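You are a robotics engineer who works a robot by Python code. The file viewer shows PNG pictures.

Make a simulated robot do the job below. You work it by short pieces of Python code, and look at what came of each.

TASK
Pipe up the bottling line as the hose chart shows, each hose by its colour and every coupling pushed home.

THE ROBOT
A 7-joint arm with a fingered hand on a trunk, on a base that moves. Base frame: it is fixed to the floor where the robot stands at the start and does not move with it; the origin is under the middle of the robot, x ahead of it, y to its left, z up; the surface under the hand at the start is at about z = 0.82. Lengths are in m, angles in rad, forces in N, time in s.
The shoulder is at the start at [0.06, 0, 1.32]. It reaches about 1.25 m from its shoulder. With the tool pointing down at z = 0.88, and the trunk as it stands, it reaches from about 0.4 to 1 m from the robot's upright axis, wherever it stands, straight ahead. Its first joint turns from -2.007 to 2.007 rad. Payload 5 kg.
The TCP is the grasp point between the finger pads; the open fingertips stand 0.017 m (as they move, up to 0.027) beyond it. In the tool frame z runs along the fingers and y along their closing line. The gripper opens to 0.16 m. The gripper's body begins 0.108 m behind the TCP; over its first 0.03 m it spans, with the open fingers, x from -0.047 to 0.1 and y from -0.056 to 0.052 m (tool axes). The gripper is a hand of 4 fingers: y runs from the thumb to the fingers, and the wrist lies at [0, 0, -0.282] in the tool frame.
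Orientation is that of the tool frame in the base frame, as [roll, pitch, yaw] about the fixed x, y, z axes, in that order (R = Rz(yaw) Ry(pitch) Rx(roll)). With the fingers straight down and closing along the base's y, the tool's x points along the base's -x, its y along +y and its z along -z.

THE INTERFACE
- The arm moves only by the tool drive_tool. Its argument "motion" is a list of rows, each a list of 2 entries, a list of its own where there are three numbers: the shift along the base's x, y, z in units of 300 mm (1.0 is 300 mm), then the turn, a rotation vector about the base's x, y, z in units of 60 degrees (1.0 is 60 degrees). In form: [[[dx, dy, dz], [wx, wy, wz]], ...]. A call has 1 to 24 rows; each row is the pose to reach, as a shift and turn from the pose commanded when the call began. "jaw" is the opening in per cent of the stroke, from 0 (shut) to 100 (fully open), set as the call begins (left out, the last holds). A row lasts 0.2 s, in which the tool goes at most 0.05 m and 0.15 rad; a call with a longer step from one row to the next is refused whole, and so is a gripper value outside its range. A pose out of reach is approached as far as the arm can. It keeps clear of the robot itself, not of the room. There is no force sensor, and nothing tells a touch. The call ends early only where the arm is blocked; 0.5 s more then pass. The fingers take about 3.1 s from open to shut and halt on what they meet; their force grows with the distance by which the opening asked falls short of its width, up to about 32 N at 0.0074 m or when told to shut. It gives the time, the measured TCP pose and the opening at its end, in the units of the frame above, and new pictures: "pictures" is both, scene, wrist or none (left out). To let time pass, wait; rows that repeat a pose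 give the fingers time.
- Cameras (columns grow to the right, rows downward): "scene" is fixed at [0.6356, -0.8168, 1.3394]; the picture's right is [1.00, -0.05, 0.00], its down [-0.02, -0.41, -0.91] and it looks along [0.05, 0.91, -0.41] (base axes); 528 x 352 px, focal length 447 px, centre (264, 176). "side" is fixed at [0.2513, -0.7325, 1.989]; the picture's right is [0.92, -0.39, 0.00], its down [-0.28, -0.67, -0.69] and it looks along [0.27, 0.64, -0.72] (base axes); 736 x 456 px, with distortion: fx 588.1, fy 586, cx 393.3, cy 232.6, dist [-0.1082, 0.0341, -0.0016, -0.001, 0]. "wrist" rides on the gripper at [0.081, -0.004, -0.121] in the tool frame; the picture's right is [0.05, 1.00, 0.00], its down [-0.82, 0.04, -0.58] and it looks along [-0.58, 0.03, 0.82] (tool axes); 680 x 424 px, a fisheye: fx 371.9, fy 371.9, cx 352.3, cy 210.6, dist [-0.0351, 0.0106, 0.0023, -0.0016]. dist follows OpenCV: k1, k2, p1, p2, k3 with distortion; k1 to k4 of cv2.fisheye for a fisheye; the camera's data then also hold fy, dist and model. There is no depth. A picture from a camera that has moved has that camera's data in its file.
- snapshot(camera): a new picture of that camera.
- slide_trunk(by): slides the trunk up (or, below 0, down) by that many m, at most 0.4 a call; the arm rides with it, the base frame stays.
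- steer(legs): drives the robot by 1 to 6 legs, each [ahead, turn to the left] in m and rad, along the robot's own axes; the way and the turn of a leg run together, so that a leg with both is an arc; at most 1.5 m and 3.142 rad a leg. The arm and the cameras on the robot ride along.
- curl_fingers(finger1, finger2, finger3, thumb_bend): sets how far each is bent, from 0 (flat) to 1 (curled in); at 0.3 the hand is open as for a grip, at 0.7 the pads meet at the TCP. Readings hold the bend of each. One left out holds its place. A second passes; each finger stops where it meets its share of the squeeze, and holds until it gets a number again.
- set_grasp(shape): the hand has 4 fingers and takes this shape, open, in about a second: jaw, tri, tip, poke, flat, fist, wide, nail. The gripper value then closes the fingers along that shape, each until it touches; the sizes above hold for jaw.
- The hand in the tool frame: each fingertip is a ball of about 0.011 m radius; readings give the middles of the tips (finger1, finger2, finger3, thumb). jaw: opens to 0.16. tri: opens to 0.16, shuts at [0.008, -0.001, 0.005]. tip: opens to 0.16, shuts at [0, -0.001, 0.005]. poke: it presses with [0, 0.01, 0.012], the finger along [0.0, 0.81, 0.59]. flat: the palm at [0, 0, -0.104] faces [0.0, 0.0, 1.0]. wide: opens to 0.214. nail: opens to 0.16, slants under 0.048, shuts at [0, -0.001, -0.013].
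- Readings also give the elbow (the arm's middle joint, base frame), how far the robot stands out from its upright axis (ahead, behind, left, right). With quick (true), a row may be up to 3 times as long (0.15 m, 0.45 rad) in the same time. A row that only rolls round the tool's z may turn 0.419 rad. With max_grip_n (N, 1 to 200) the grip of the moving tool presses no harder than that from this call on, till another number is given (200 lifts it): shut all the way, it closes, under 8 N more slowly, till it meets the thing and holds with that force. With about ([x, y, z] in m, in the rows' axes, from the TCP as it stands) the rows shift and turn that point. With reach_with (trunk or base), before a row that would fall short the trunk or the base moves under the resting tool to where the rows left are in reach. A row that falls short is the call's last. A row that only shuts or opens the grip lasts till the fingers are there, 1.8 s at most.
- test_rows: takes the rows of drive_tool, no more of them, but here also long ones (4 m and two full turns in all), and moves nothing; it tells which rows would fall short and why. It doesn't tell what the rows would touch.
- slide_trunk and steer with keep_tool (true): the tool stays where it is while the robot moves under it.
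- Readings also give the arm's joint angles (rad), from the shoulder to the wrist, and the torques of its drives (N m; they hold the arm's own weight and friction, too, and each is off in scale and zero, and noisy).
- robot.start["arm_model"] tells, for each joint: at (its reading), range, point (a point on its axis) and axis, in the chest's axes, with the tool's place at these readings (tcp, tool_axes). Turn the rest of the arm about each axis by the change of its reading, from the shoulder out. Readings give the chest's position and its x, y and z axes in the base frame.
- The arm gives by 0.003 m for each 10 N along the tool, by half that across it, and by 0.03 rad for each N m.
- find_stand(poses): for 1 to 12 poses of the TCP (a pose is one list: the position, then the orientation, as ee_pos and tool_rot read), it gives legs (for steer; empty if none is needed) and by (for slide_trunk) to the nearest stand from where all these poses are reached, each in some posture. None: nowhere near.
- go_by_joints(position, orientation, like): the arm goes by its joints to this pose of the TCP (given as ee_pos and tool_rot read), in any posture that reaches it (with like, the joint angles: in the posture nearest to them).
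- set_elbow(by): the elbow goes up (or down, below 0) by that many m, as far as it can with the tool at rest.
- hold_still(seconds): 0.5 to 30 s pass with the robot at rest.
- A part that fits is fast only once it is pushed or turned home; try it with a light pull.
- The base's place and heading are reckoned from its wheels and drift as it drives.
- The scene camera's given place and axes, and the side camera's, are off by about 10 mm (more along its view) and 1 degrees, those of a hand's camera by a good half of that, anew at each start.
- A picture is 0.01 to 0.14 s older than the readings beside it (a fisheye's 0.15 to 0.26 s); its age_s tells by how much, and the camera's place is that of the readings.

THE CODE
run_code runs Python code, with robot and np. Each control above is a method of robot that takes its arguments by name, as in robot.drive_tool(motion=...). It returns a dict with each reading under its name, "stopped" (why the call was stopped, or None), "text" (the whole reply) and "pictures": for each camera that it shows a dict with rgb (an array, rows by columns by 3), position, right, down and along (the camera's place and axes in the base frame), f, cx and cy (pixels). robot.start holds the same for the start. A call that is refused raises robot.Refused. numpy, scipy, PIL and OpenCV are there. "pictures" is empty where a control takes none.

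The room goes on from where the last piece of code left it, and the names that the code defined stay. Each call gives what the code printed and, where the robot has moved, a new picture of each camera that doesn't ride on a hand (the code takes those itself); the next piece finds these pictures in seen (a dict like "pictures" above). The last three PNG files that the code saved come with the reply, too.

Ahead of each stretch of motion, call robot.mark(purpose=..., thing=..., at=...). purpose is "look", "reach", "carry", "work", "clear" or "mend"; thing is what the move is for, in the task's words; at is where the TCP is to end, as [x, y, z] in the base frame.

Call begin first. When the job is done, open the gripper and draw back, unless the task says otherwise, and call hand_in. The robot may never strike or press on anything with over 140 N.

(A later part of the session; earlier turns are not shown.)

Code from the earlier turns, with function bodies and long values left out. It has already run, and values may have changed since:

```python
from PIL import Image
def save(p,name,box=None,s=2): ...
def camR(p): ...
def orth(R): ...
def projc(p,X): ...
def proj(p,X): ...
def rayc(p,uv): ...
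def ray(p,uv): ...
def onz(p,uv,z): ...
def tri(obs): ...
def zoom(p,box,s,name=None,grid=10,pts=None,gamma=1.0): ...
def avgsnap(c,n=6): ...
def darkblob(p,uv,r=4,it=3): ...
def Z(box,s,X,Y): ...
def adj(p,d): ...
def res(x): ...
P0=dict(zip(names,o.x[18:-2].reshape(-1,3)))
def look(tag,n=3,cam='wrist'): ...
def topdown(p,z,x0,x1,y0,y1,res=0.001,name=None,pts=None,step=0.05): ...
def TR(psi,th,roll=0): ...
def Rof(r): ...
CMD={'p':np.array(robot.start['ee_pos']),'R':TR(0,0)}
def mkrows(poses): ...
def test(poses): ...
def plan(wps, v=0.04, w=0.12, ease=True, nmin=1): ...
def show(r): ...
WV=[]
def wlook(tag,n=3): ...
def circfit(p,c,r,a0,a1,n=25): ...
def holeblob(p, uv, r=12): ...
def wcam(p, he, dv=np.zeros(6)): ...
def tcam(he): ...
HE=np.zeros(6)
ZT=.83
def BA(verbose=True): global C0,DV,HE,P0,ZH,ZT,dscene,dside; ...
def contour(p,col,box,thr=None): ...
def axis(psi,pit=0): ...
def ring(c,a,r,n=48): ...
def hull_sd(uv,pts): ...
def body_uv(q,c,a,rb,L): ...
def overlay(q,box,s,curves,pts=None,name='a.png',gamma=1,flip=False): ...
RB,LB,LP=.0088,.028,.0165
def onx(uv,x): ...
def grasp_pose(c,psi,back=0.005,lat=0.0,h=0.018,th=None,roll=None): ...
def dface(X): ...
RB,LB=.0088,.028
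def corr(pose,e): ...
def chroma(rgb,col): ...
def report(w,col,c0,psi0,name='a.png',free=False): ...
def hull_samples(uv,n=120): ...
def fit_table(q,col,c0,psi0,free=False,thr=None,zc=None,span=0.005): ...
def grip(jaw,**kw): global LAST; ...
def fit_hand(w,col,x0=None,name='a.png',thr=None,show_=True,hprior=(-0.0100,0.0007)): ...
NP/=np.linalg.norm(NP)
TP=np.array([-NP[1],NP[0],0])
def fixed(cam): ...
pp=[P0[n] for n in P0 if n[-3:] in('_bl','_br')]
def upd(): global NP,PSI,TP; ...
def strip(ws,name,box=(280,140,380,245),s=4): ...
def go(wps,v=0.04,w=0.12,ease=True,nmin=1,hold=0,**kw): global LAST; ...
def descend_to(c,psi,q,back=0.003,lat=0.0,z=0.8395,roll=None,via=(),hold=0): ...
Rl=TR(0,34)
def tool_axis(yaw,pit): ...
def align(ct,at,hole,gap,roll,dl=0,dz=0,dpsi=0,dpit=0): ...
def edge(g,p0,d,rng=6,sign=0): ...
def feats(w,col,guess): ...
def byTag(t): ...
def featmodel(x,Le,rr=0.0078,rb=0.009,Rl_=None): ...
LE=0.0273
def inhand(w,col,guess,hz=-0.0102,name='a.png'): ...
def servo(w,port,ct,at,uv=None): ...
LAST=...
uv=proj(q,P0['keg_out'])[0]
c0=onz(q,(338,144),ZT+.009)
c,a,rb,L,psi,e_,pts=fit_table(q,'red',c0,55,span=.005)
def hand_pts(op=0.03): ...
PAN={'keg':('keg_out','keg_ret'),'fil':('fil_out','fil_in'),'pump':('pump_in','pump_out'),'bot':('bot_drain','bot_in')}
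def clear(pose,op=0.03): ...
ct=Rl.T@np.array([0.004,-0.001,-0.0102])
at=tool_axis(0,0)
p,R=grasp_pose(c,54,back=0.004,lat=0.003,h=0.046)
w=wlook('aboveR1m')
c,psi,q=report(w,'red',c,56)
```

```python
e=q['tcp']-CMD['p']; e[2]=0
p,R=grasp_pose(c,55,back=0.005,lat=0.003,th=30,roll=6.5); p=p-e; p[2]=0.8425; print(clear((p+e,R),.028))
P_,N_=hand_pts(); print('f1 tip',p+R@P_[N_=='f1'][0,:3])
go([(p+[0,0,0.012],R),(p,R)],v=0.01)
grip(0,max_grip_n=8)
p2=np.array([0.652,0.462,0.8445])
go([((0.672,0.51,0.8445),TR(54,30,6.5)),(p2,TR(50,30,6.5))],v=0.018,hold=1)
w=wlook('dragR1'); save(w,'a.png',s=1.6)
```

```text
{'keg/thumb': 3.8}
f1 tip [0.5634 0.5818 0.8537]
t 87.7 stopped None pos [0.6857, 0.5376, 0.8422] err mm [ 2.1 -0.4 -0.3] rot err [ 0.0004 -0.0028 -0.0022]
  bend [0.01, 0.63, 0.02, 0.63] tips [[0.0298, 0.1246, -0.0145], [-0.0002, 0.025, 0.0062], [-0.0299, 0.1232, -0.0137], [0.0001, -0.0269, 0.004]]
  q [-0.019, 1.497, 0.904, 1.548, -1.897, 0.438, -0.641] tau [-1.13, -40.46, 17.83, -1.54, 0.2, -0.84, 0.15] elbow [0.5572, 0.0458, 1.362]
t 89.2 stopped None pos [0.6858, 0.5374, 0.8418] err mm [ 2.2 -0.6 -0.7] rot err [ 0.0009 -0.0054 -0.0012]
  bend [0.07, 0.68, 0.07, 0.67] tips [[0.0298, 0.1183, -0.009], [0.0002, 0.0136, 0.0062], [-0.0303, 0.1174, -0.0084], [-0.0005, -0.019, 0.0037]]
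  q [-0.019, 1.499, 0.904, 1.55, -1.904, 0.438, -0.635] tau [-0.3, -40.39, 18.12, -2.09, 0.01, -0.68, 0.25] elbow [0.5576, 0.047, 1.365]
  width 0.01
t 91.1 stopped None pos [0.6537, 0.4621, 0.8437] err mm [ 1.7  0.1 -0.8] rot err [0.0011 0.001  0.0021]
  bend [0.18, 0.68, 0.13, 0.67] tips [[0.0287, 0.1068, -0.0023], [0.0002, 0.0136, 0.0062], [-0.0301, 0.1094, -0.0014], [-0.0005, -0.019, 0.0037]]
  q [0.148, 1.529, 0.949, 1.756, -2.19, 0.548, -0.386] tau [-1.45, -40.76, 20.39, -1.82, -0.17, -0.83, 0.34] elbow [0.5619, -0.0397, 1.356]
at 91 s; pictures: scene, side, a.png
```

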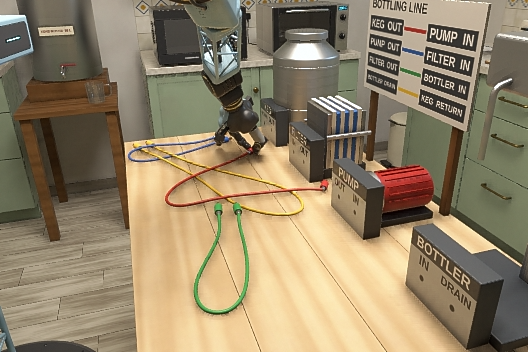

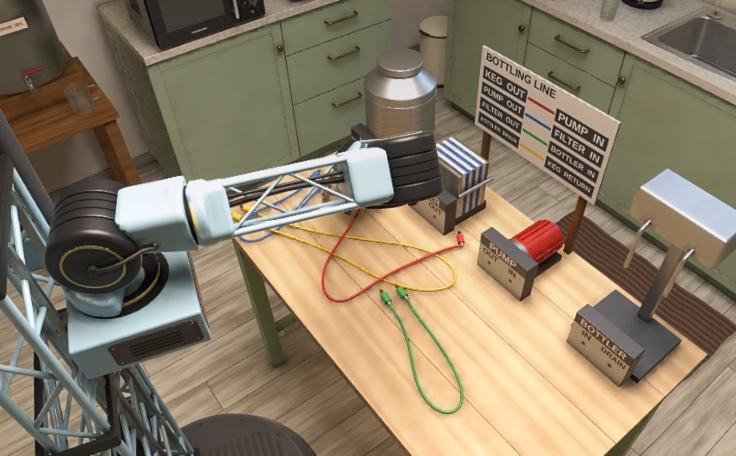

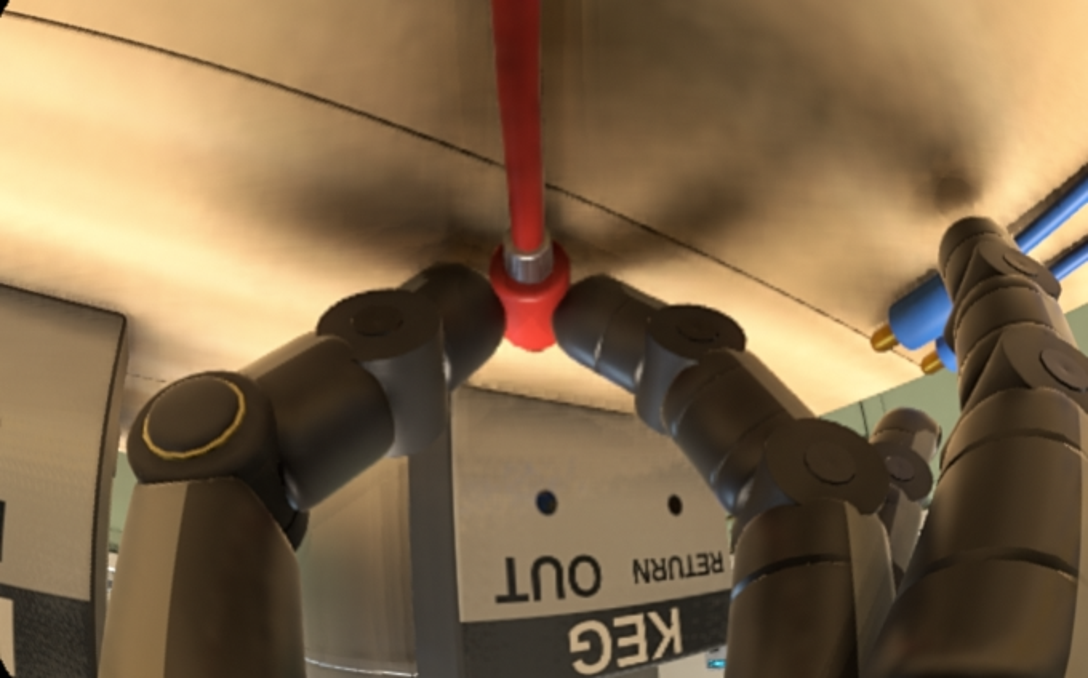

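```python
sd3=fixed('side'); sc3=fixed('scene')
topdown(sd3,0.827,0.22,0.95,-0.35,0.72,0.00075,'a.png',pts=pp)
c0=tri([(sc3,(324.5,186)),(sd3,(461,238))]); print(c0)
c,a,rb,L,psi,e_,pts=fit_table(sd3,'red',c0[0],70,span=.005); print(c,psi,e_)
overlay(sd3,(430,215,500,265),14,[body_uv(sd3,c,a,rb,L)],pts,'b.png')
for d in(0,.02,.04): print(d,clear(grasp_pose(c+[-d,0,0],psi,back=.003,lat=.002,h=.019),.028))
```

```text
(array([0.8381, 0.205 , 0.8256]), [array([ 0.4, -0.2]), array([-0.3,  0.3])])
[0.8303 0.1974 0.8294] 63.28187402567876 0.7323657003893341
0 {'pump/thumb': -8.4, 'pump/body': -3.5}
0.02 {'pump/thumb': 0.9}
0.04 {}
at 91 s; pictures: a.png, b.png
```

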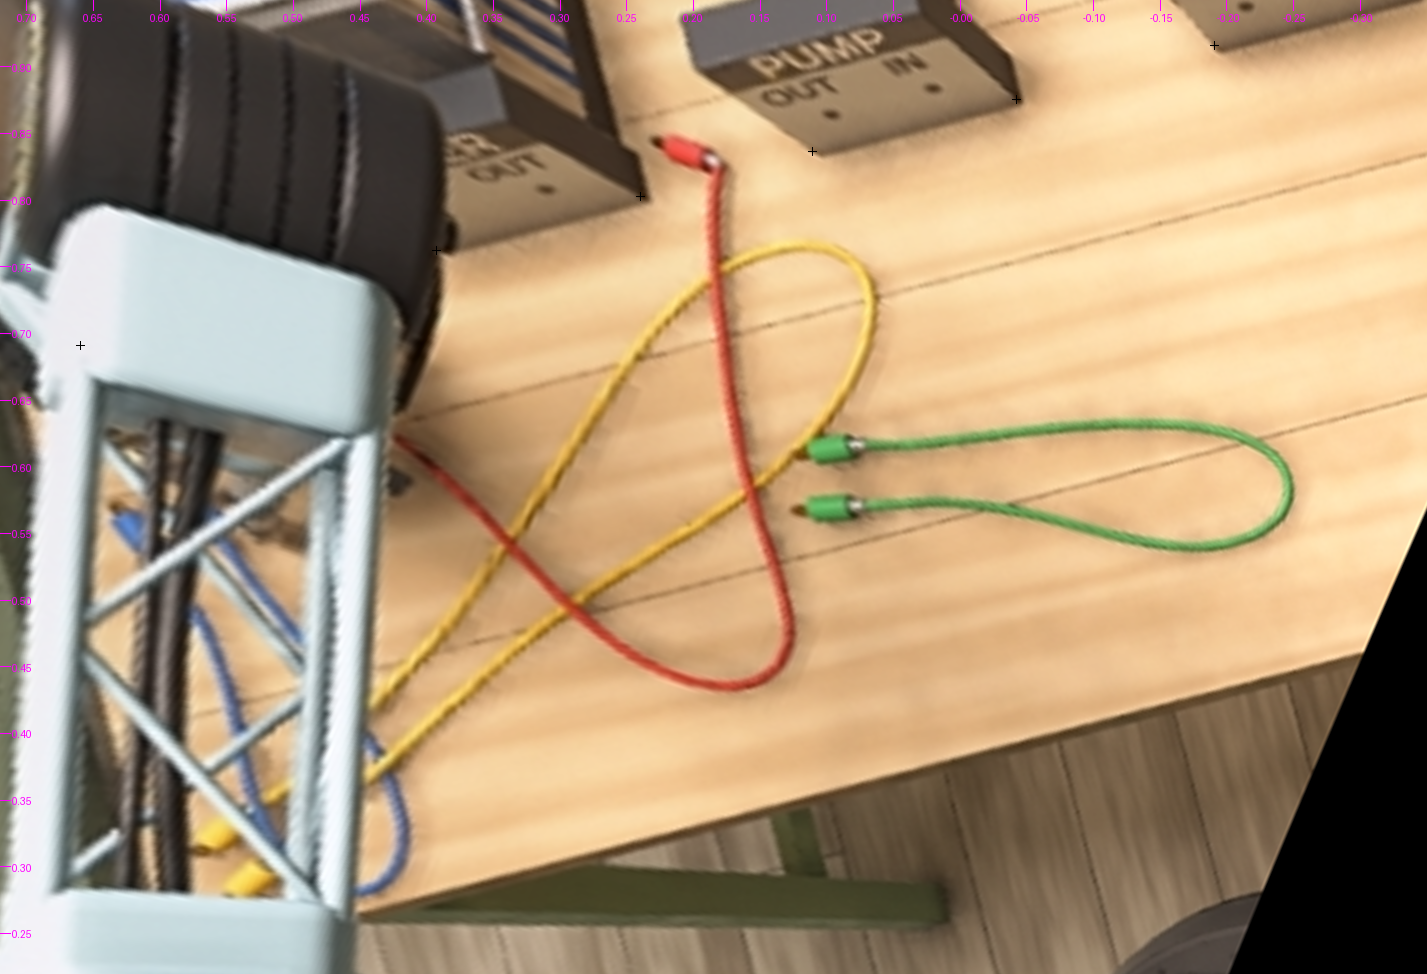

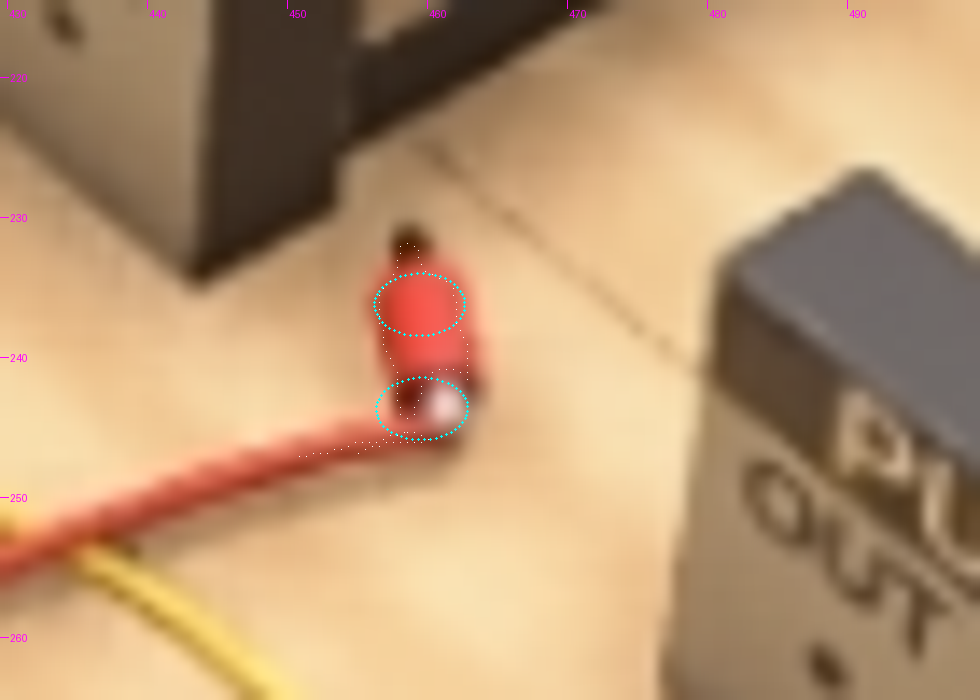

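```python
S=fixed('side'); Sc=fixed('scene'); w=wlook('now')
zoom(S,(150,60,736,456),2,'a.png',grid=50)
zoom(Sc,(0,0,528,352),2,'b.png',grid=50)
zoom(w,(0,0,680,424),1.6,'c.png',grid=50)
```

```text
at 91 s; pictures: a.png, b.png, c.png
```

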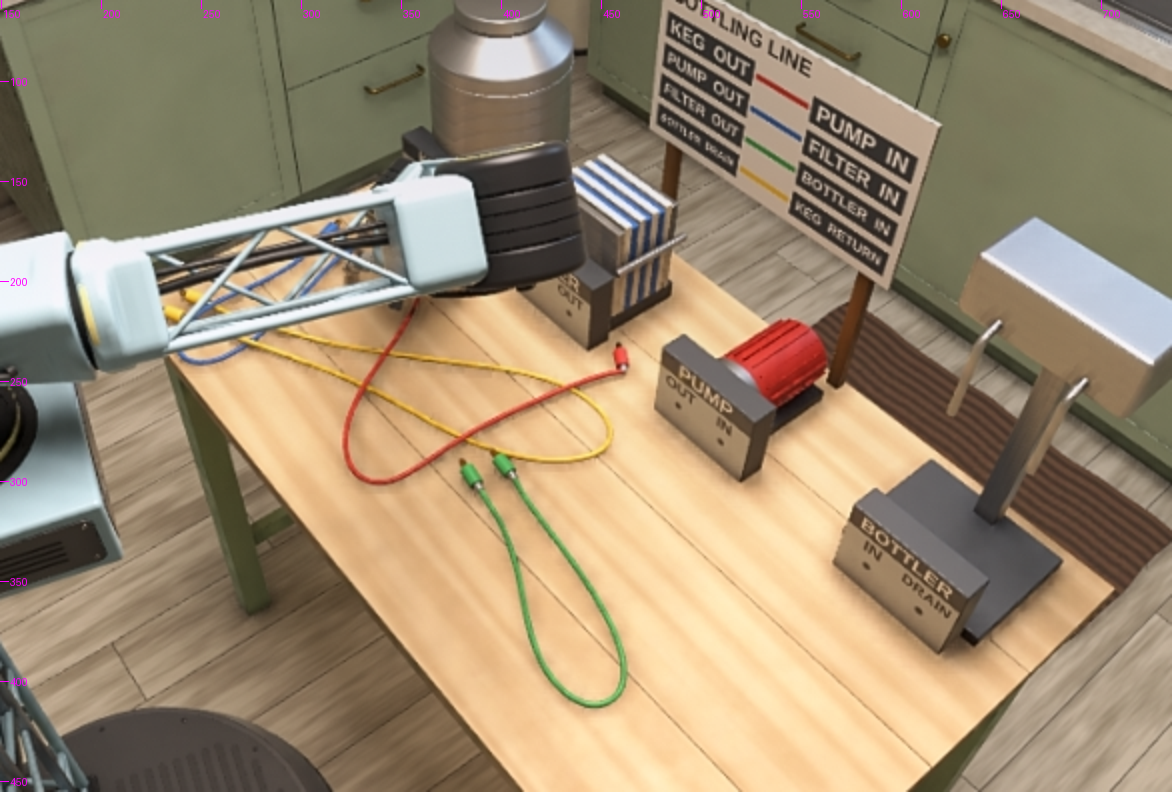

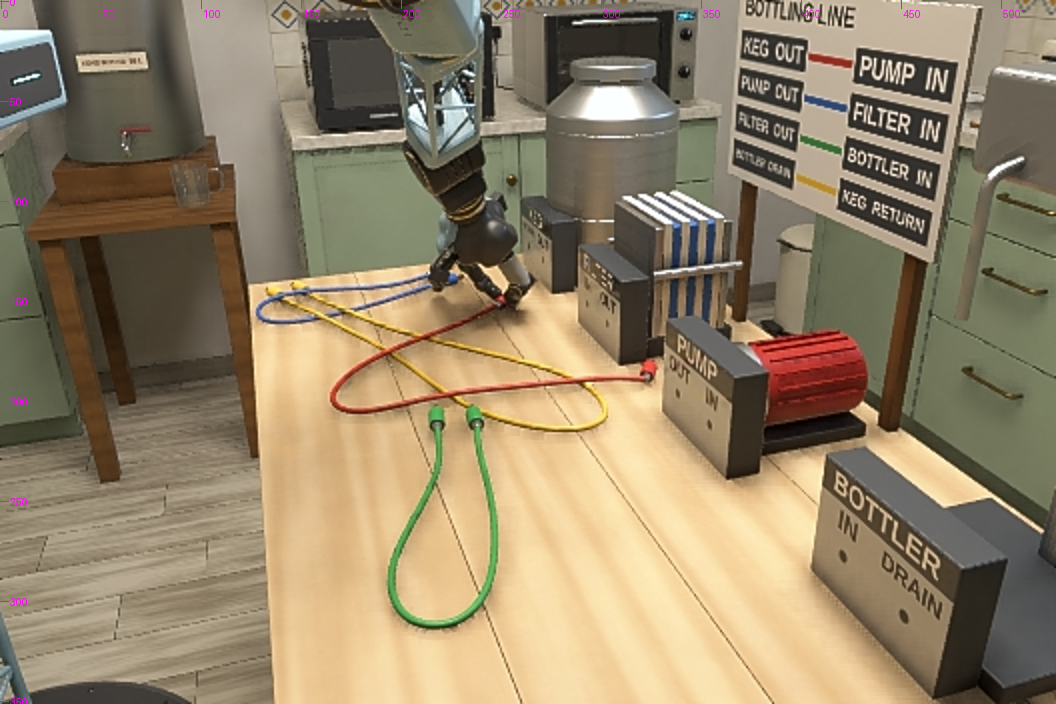

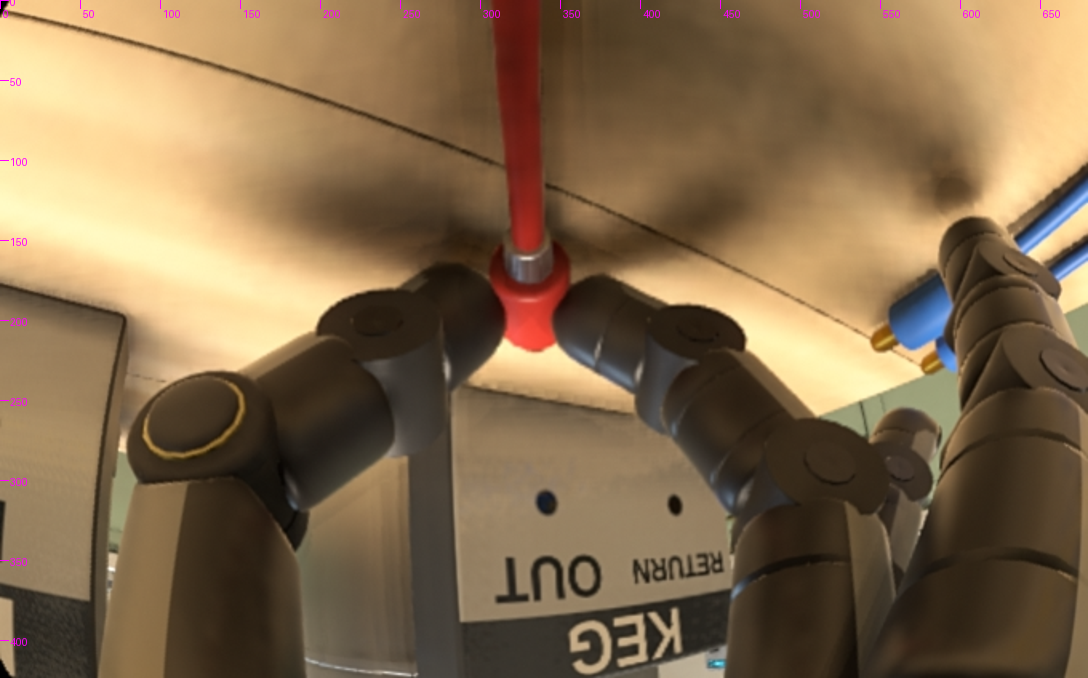

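```python
zoom(WV[23],(120,80,560,380),2.5,'a.png',grid=50,gamma=.6)
zoom(WV[24],(120,80,560,380),2.5,'b.png',grid=50,gamma=.6)
ims=[zoom(WV[i],(200,100,480,320),2,None,grid=0,gamma=.6) for i in (32,35,36,37)]
W=Image.new('RGB',(1120,880))
for i,im in enumerate(ims): W.paste(im,((i%2)*560,(i//2)*440))
W.save('c.png')
for i in (22,23,24): print(WV[i]['tips'], np.round(WV[i]['Rt'],3))
```

```text
[[ 0.0302  0.1256 -0.0159]
 [ 0.0001  0.0121  0.0053]
 [-0.0297  0.1228 -0.0119]
 [-0.0001 -0.0199  0.0027]] [[-0.566 -0.807  0.171]
 [-0.65   0.564  0.509]
 [-0.507  0.177 -0.843]]
[[ 0.0303  0.125  -0.0153]
 [-0.0004  0.0242 -0.0119]
 [-0.0293  0.124  -0.0146]
 [ 0.0002 -0.0294 -0.0125]] [[-0.171 -0.981  0.088]
 [-0.838  0.192  0.511]
 [-0.518  0.013 -0.855]]
[[ 0.0304  0.1242 -0.0142]
 [-0.0004  0.0206  0.0051]
 [-0.0303  0.1241 -0.0129]
 [-0.0002 -0.0259  0.003 ]] [[-0.172 -0.981  0.089]
 [-0.838  0.193  0.511]
 [-0.518  0.013 -0.855]]
at 91 s; pictures: a.png, b.png, c.png
```

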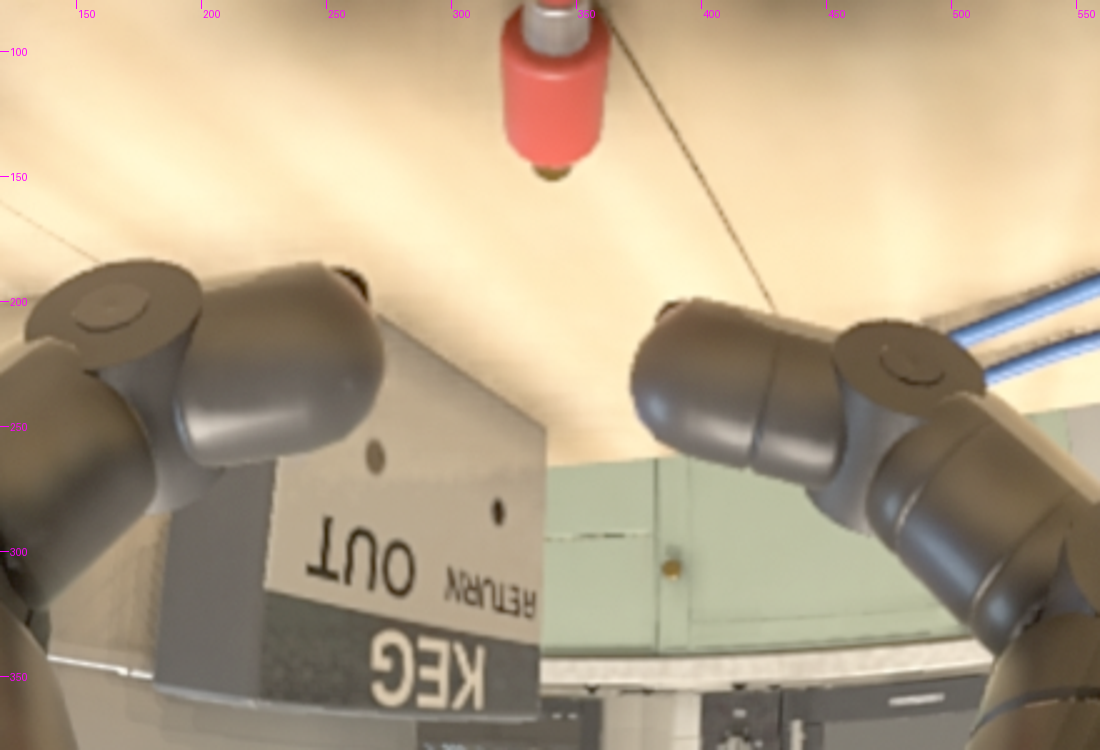

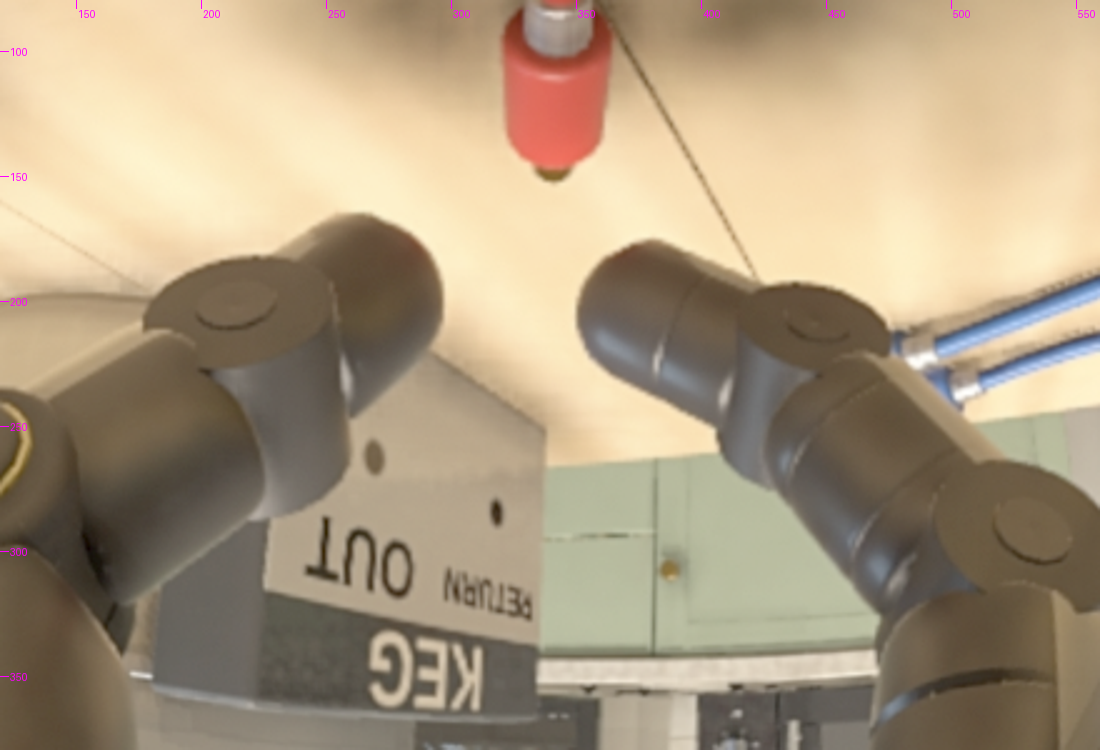

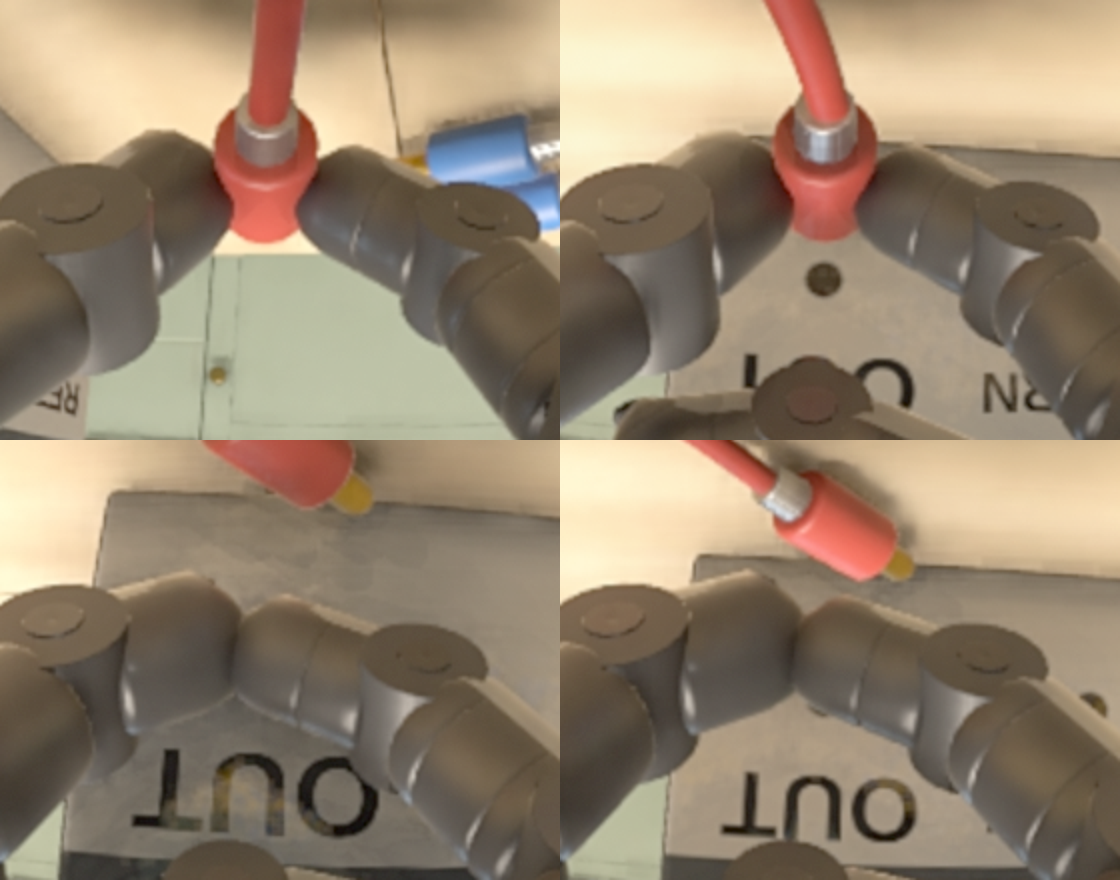

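```python
pp=list(P0.values())
im=topdown(S,ZT+.005,0.2,1.0,-0.4,0.7,0.001,'a.png',pts=pp)
print(RB,LB,LP,LE,HE)
```

```text
0.0088 0.028 0.0165 0.0273 [-0.003   0.0081  0.0108 -0.0042 -0.0065 -0.0129]
at 91 s; pictures: a.png
```

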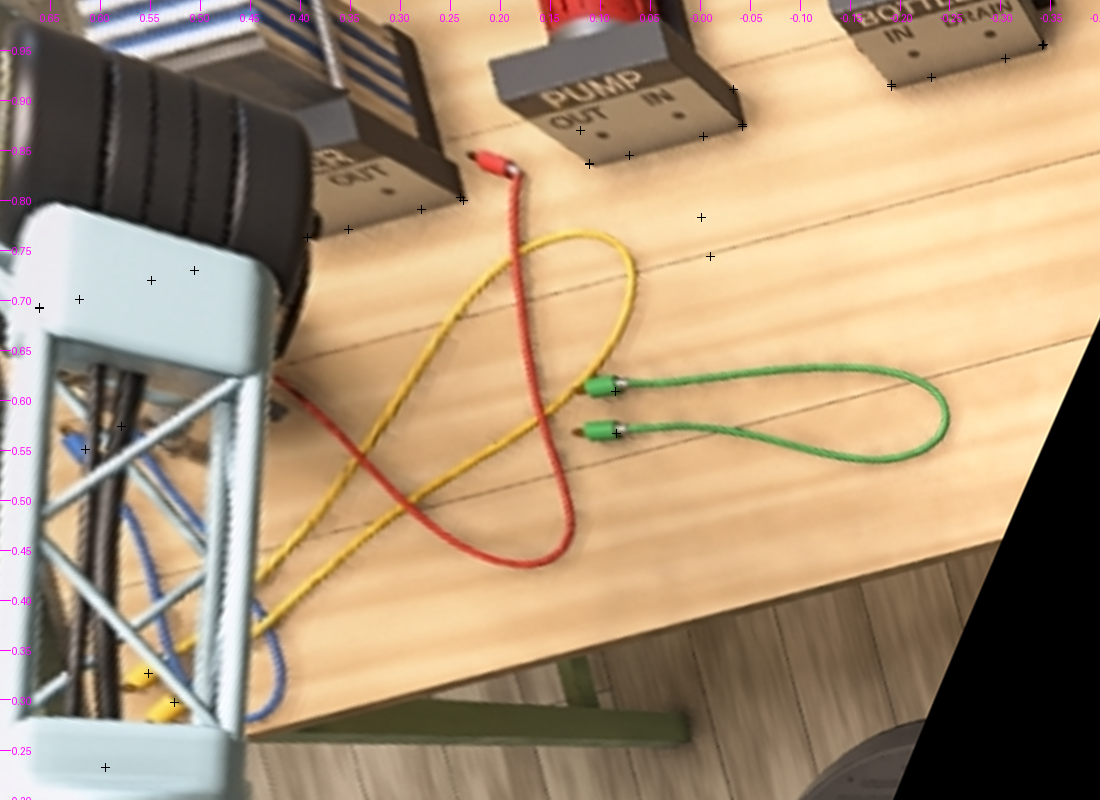

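```python
zoom(S,(400,120,580,300),6,'a.png',grid=10,pts=None)
zoom(Sc,(270,80,450,250),6,'b.png',grid=10)
c,a,rb,L,psi,e_,pts=fit_table(S,'red',np.array([0.836,0.205]),72,False,span=0.0075); print(c,psi,e_)
c,a,rb,L,psi,e_,pts=fit_table(Sc,'red',np.array([0.836,0.205]),72,False,span=0.0075); print(c,psi,e_)
print(PAN)
```

```text
[0.824  0.1972 0.8294] 36.447008684701565 0.9852996032558382
[0.8325 0.2007 0.8294] 69.1067320034961 0.5628078141785721
{'keg': ('keg_out', 'keg_ret'), 'fil': ('fil_out', 'fil_in'), 'pump': ('pump_in', 'pump_out'), 'bot': ('bot_drain', 'bot_in')}
at 91 s; pictures: a.png, b.png
```

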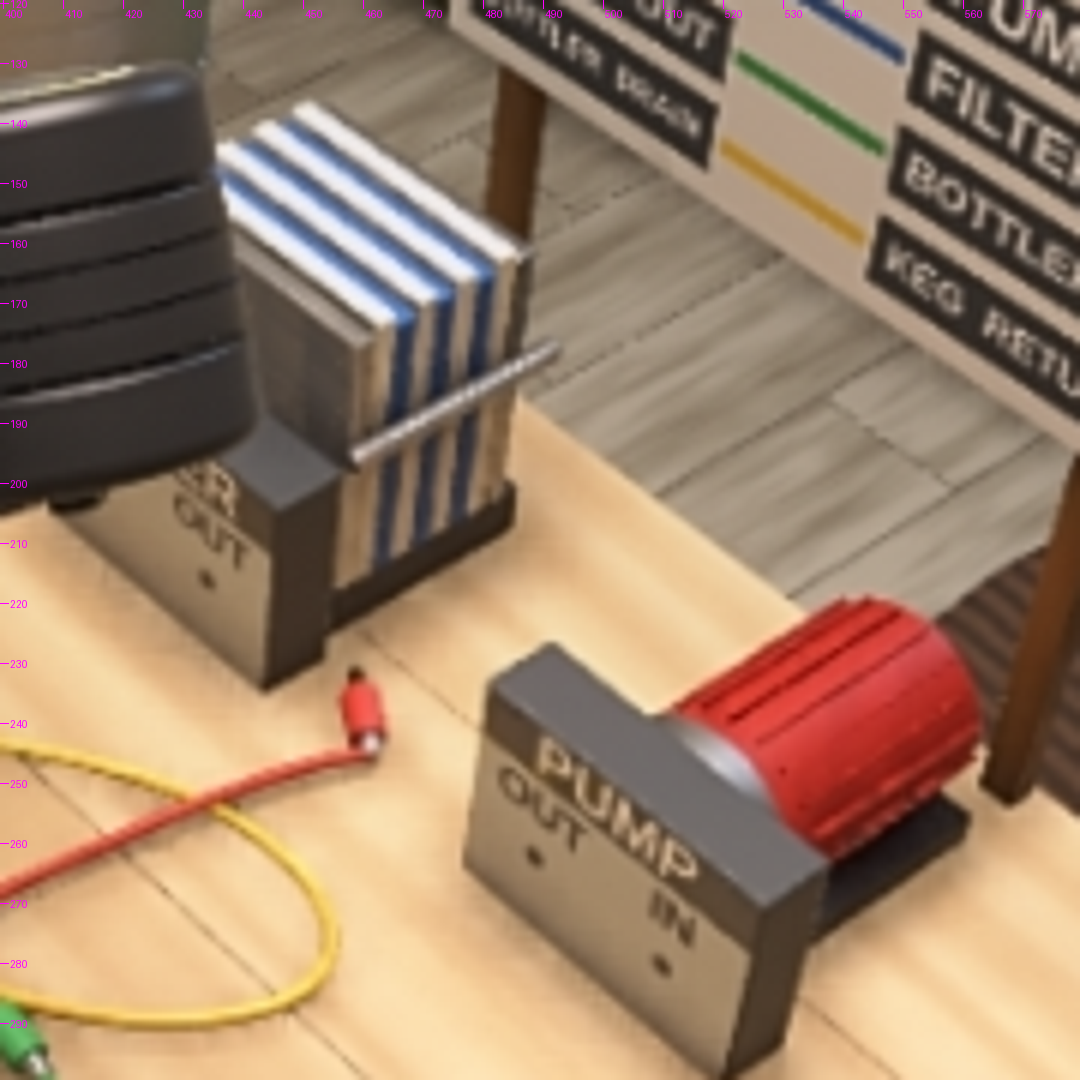

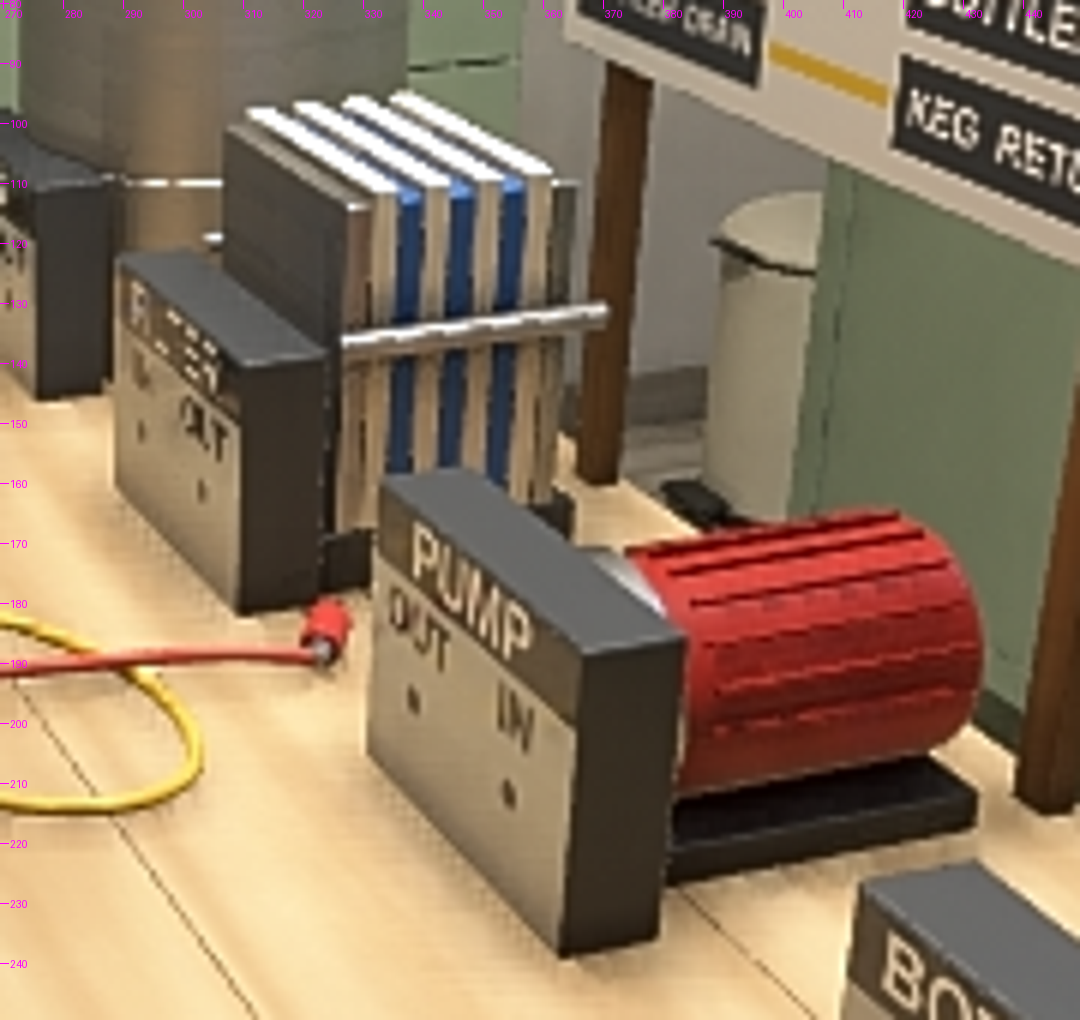

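```python
tgt=np.array([0.597,0.420,0.848])
robot.mark(purpose='carry',thing='red hose',at=list(tgt))
go([(tgt,TR(48,30,7))],v=0.014,hold=1)
S=fixed('side'); w=wlook('drag2')
PP=[P0[k] for ab in PAN.values() for k in ab]
topdown(S,ZT+.005,0.2,1.0,-0.4,0.7,0.001,'a.png',pts=PP)
zoom(w,(0,0,680,424),1.4,'c.png',grid=50)
```

```text
t 92.7 stopped None pos [0.5978, 0.4188, 0.8468] err mm [ 0.8 -1.2 -1.2] rot err [-0.0011  0.0008 -0.001 ]
  bend [0.17, 0.68, 0.13, 0.67] tips [[0.0287, 0.1068, -0.0023], [0.0002, 0.0136, 0.0062], [-0.0301, 0.1094, -0.0014], [-0.0005, -0.019, 0.0037]]
  q [0.255, 1.559, 0.97, 1.943, -2.365, 0.667, -0.237] tau [-0.78, -37.17, 19.79, -0.19, -0.35, -0.72, 0.27] elbow [0.551, -0.0937, 1.3439]
at 93 s; pictures: scene, side, a.png, c.png
```

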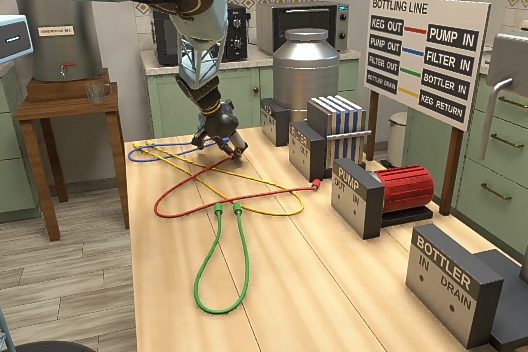

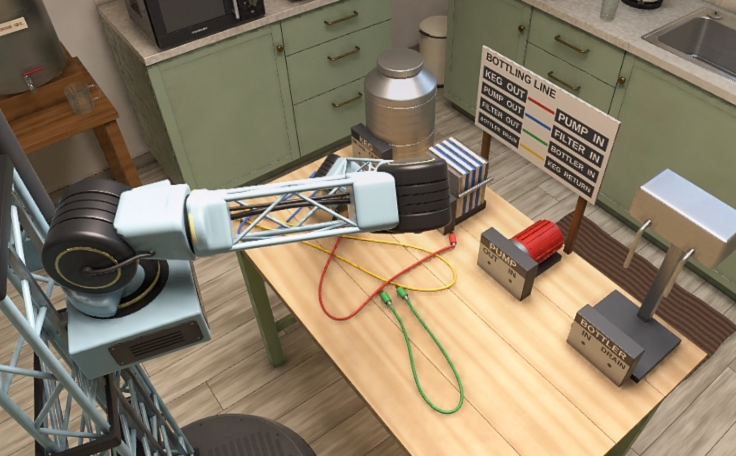

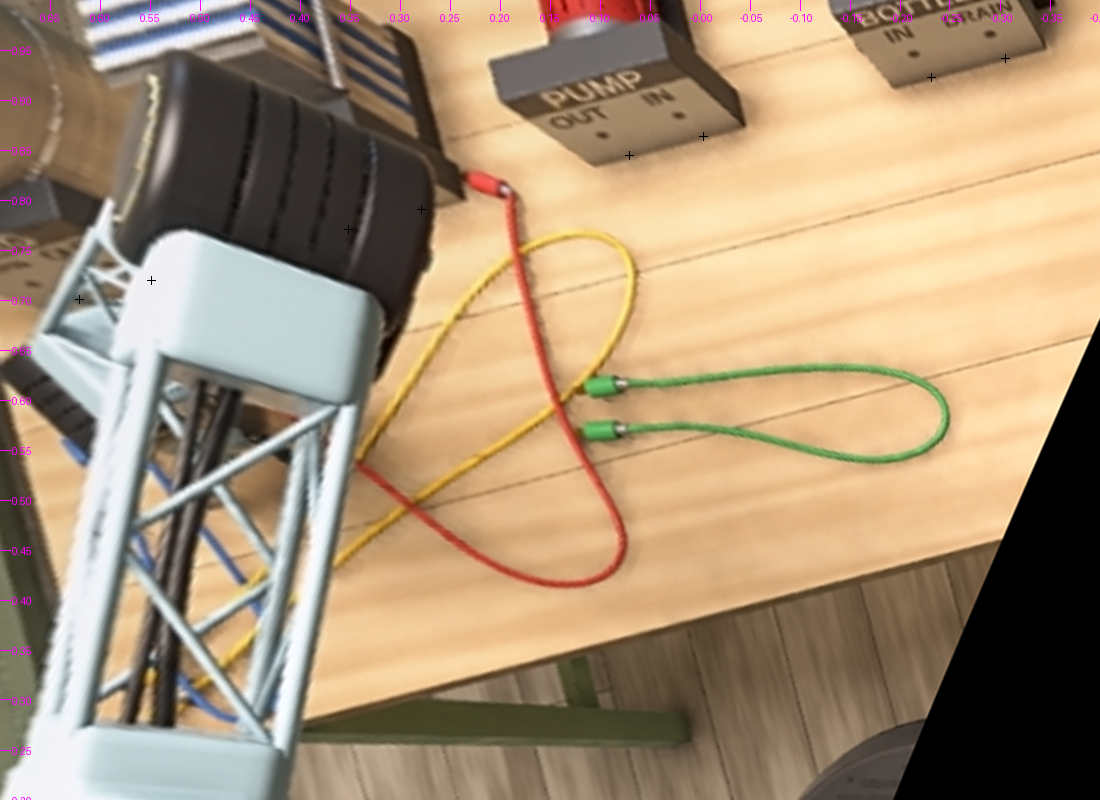

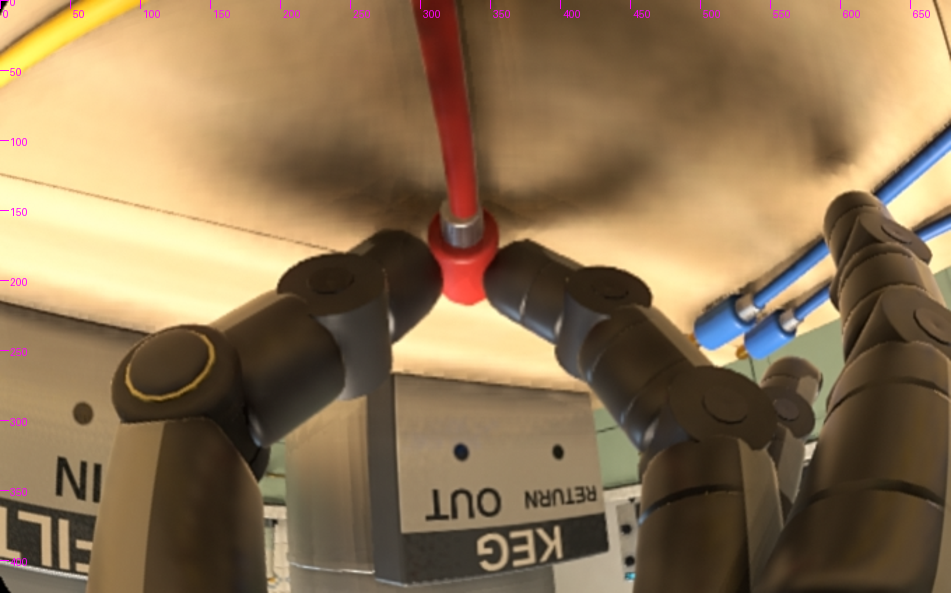

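```python
Sc=fixed('scene')
c2,a,rb,L,psi2,e_,pts=fit_table(Sc,'red',np.array([0.814,0.21]),70,False,span=0.005); print(c2,psi2,e_)
MID={k:(P0[a_]+P0[b_])/2 for k,(a_,b_) in PAN.items()}
def pc(X,k): return np.array([(X-MID[k])@NP,(X-MID[k])@TP,X[2]-ZT])
for nm,s_,c_ in [('filt front top',(460,176),(327.5,113.5)),('rod front',(458.5,195.5),(327,136.5)),('rod rear',(491.5,177.5),(370,131.5)),('filt rear top',(485,162),(359,108))]:
    X,r=tri([(S,np.array(s_)),(Sc,np.array(c_))]); print(nm,np.round(pc(X,'fil'),3),r)
def hand2(op=0.03,sp=(.124,-.014)):
    h=op/2
    ch={'thumb':[(0,-h-.0135,.004,.0135),(0,-h-.0225,-.021,.0145),(0,-.062,-.056,.0165),(0,-.042,-.11,.016)],
        'f2':[(0,h+.011,.006,.0115),(0,h+.028,-.014,.0125),(0,.055,-.054,.0135),(0,.035,-.11,.0135)],
        'f1':[(.03,sp[0],sp[1],.0115),(.03,.035,-.11,.0135)],'f3':[(-.03,sp[0],sp[1],.0115),(-.03,.035,-.11,.0135)],
        'cam':[(.085,-.02,-.123,.015),(.085,.02,-.123,.015)],
        'palm':[(-.037,-.046,-.118,.01),(-.037,.042,-.118,.01),(.04,.042,-.118,.01),(.04,-.046,-.118,.01),(-.037,-.046,-.118,.01)],
        'body':[(0,0,-.16,.055),(0,0,-.29,.055)]}
    P=[];N=[]
    for n,k in ch.items():
        k=np.array(k)
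        for i in range(len(k)-1):
            for t in np.linspace(0,1,12): P.append(k[i]*(1-t)+k[i+1]*t); N.append(n)
    return np.array(P),np.array(N)
OBS=[(k,k,(0,.037),.0795,(0,.12)) for k in PAN]+[('plates','fil',(.04,.17),.075,(0,.19)),('motor','pump',(.037,.16),.052,(0,.125)),('botcol','bot',(.06,.2),.09,(.24,.42))]
def clear2(pose,op=0.03,lim=.012,sp=(.124,-.014)):
    P,N=hand2(op,sp); X=pose[0]+P[:,:3]@pose[1].T; out={}
    def rec(nm,d):
        for n in set(N):
            if d[N==n].min()<lim: out[nm+'/'+n]=round(float(d[N==n].min())*1000,1)
    for nm,k,(a0,a1),hw,(z0,z1) in OBS:
        L=np.stack([(X-MID[k])@NP-(a0+a1)/2,(X-MID[k])@TP,X[:,2]-ZT-(z0+z1)/2],1)
        rec(nm,np.linalg.norm(np.maximum(np.abs(L)-[(a1-a0)/2,hw,(z1-z0)/2],0),axis=1)-P[:,3])
    kc=MID['keg']+NP*.107; rec('kegbody',np.hypot(np.maximum(np.linalg.norm((X-kc)[:,:2],axis=1)-.085,0),np.maximum(X[:,2]-ZT-.3,0))-P[:,3])
    return out
def pathclear(wps,op=0.03,lim=.012,**kw):
    out={}
    for i,ps in enumerate(plan(wps,0.008,0.04,False)):
        for k,v in clear2(ps,op,lim,**kw).items():
            if k not in out or v<out[k][0]: out[k]=(v,np.round(ps[0],3).tolist())
    return out
for th in (12,15,18,22,26):
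    for dp in (-6,0):
        print(th,dp,clear2(grasp_pose(c2,psi2+dp,back=.0025,h=.018,th=th),lim=.015))
```

```text
[0.815  0.2169 0.8294] 73.47965820907362 0.5304055603321504
filt front top [ 0.051 -0.07   0.182] [array([-0.5,  0.4]), array([ 0.5, -0.3])]
rod front [ 0.047 -0.077  0.122] [array([ 0.1, -0.1]), array([-0.1,  0.1])]
rod rear [ 0.17  -0.078  0.122] [array([ 0.3, -0.2]), array([-0.3,  0.2])]
filt rear top [ 0.136 -0.074  0.189] [array([-0.4,  0.3]), array([ 0.5, -0.3])]
12 -6 {'fil/f2': 5.2, 'fil/f3': 7.2, 'fil/palm': 12.3}
12 0 {'fil/f2': 7.7, 'fil/f3': 9.4, 'fil/palm': 12.7}
15 -6 {'fil/f2': 5.1, 'fil/f3': 11.1, 'pump/palm': 11.3}
15 0 {'fil/f2': 7.7, 'fil/f3': 13.5, 'pump/palm': 11.1}
18 -6 {'fil/f2': 5.1, 'pump/palm': 6.9}
18 0 {'fil/f2': 7.6, 'pump/palm': 6.3}
22 -6 {'fil/f2': 5.0, 'pump/palm': 2.5}
22 0 {'fil/f2': 7.6, 'pump/palm': 0.2}
26 -6 {'fil/f2': 5.0, 'pump/palm': 1.4}
26 0 {'fil/f2': 7.5, 'pump/palm': -5.6, 'pump/body': 11.7}
at 93 s; pictures: none, as the robot has not moved
```

```python
TH=14; ROLL=0.3
pl,Rg=grasp_pose(c2,psi2,back=.006,lat=.002,h=.048)
wps=[(CMD['p']+[0.003,-0.003,0.03],TR(50,28,6)),(np.array([0.665,0.30,0.895]),TR(61,21,3)),(np.array([0.745,0.212,0.885]),TR(70,15,1)),(pl,Rg)]
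print(pl,pathclear(wps,lim=.02))
ps=plan(wps,0.04,0.12); print(len(ps)); print(test(ps))
```

```text
[0.8111 0.2105 0.8684] {'fil/f2': (11.6, [0.811, 0.21, 0.868])}
10
every row is in reach
fingertips at the last pose, as now bent (base frame): [[0.701, 0.212, 0.862], [0.799, 0.216, 0.861], [0.715, 0.269, 0.877], [0.83, 0.206, 0.863]]
at 93 s; pictures: scene, side
```

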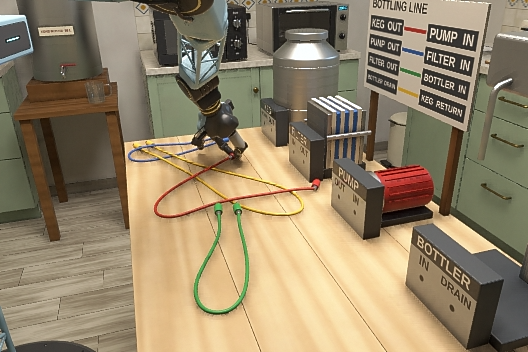

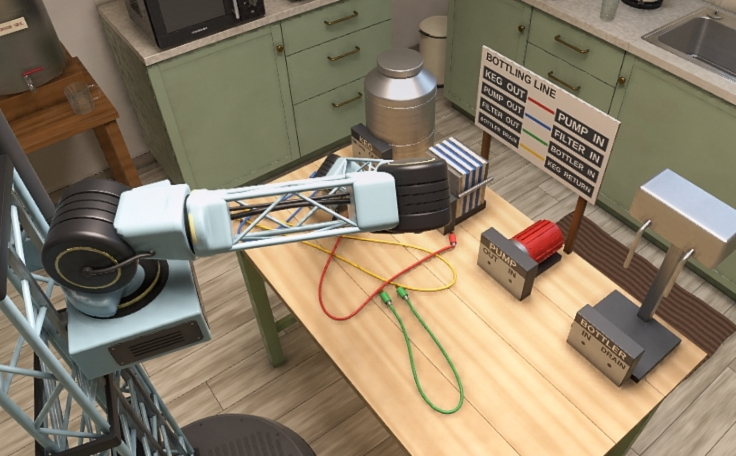

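```python
robot.mark(purpose='clear',thing='red hose',at=list(CMD['p']+[0,0,-.003]))
go([(CMD['p']+[0,0,-0.003],CMD['R'])],hold=1,jaw=18,max_grip_n=200)
wps[0]=(CMD['p']+[0.003,-0.003,0.033],TR(50,28,6))
robot.mark(purpose='reach',thing='red hose coupling',at=[float(c2[0]),float(c2[1]),0.84])
go(wps,v=0.035,w=0.1,hold=2)
w=wlook('aboveR2'); c,psi,q=report(w,'red',c2,psi2)
zoom(w,(0,0,680,424),1.4,'c.png',grid=50)
```

```text
t 93.6 stopped None pos [0.5972, 0.4203, 0.8438] err mm [ 0.2  0.3 -1.2] rot err [ 0.0003 -0.0007 -0.    ]
  bend [0.17, 0.67, 0.15, 0.66] tips [[0.0287, 0.1068, -0.0023], [0.0003, 0.0162, 0.0067], [-0.0304, 0.1076, -0.0012], [0.0, -0.0211, 0.0044]]
  q [0.253, 1.562, 0.969, 1.937, -2.367, 0.665, -0.237] tau [-0.54, -36.22, 19.85, 0.54, -0.43, -0.32, 0.21] elbow [0.5533, -0.0907, 1.3393]
t 96.7 stopped None pos [0.8122, 0.2109, 0.8654] err mm [ 1.1  0.4 -3. ] rot err [ 0.      0.0012 -0.0003]
  bend [0.01, 0.63, 0.02, 0.63] tips [[0.0294, 0.1239, -0.015], [-0.0004, 0.0251, 0.0066], [-0.0296, 0.1243, -0.015], [-0.0004, -0.0268, 0.0037]]
  q [0.356, 1.442, 0.916, 1.436, -1.182, 0.724, -1.99] tau [-1.26, -46.32, 18.02, -3.68, 0.03, -0.48, 0.14] elbow [0.5394, -0.1418, 1.3971]
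plug [0.8141 0.2104 0.8294] 70.6 0.0088 0.028 0.65 tool [ 0.0088 -0.0031  0.0353]
1 along 0.0005 lat 0.028 h 0.0393
3 along 0.0025 lat -0.0239 h 0.0417
0 along -0.0386 lat 0.1248 h 0.0538
at 97 s; pictures: scene, side, a.png, c.png
```

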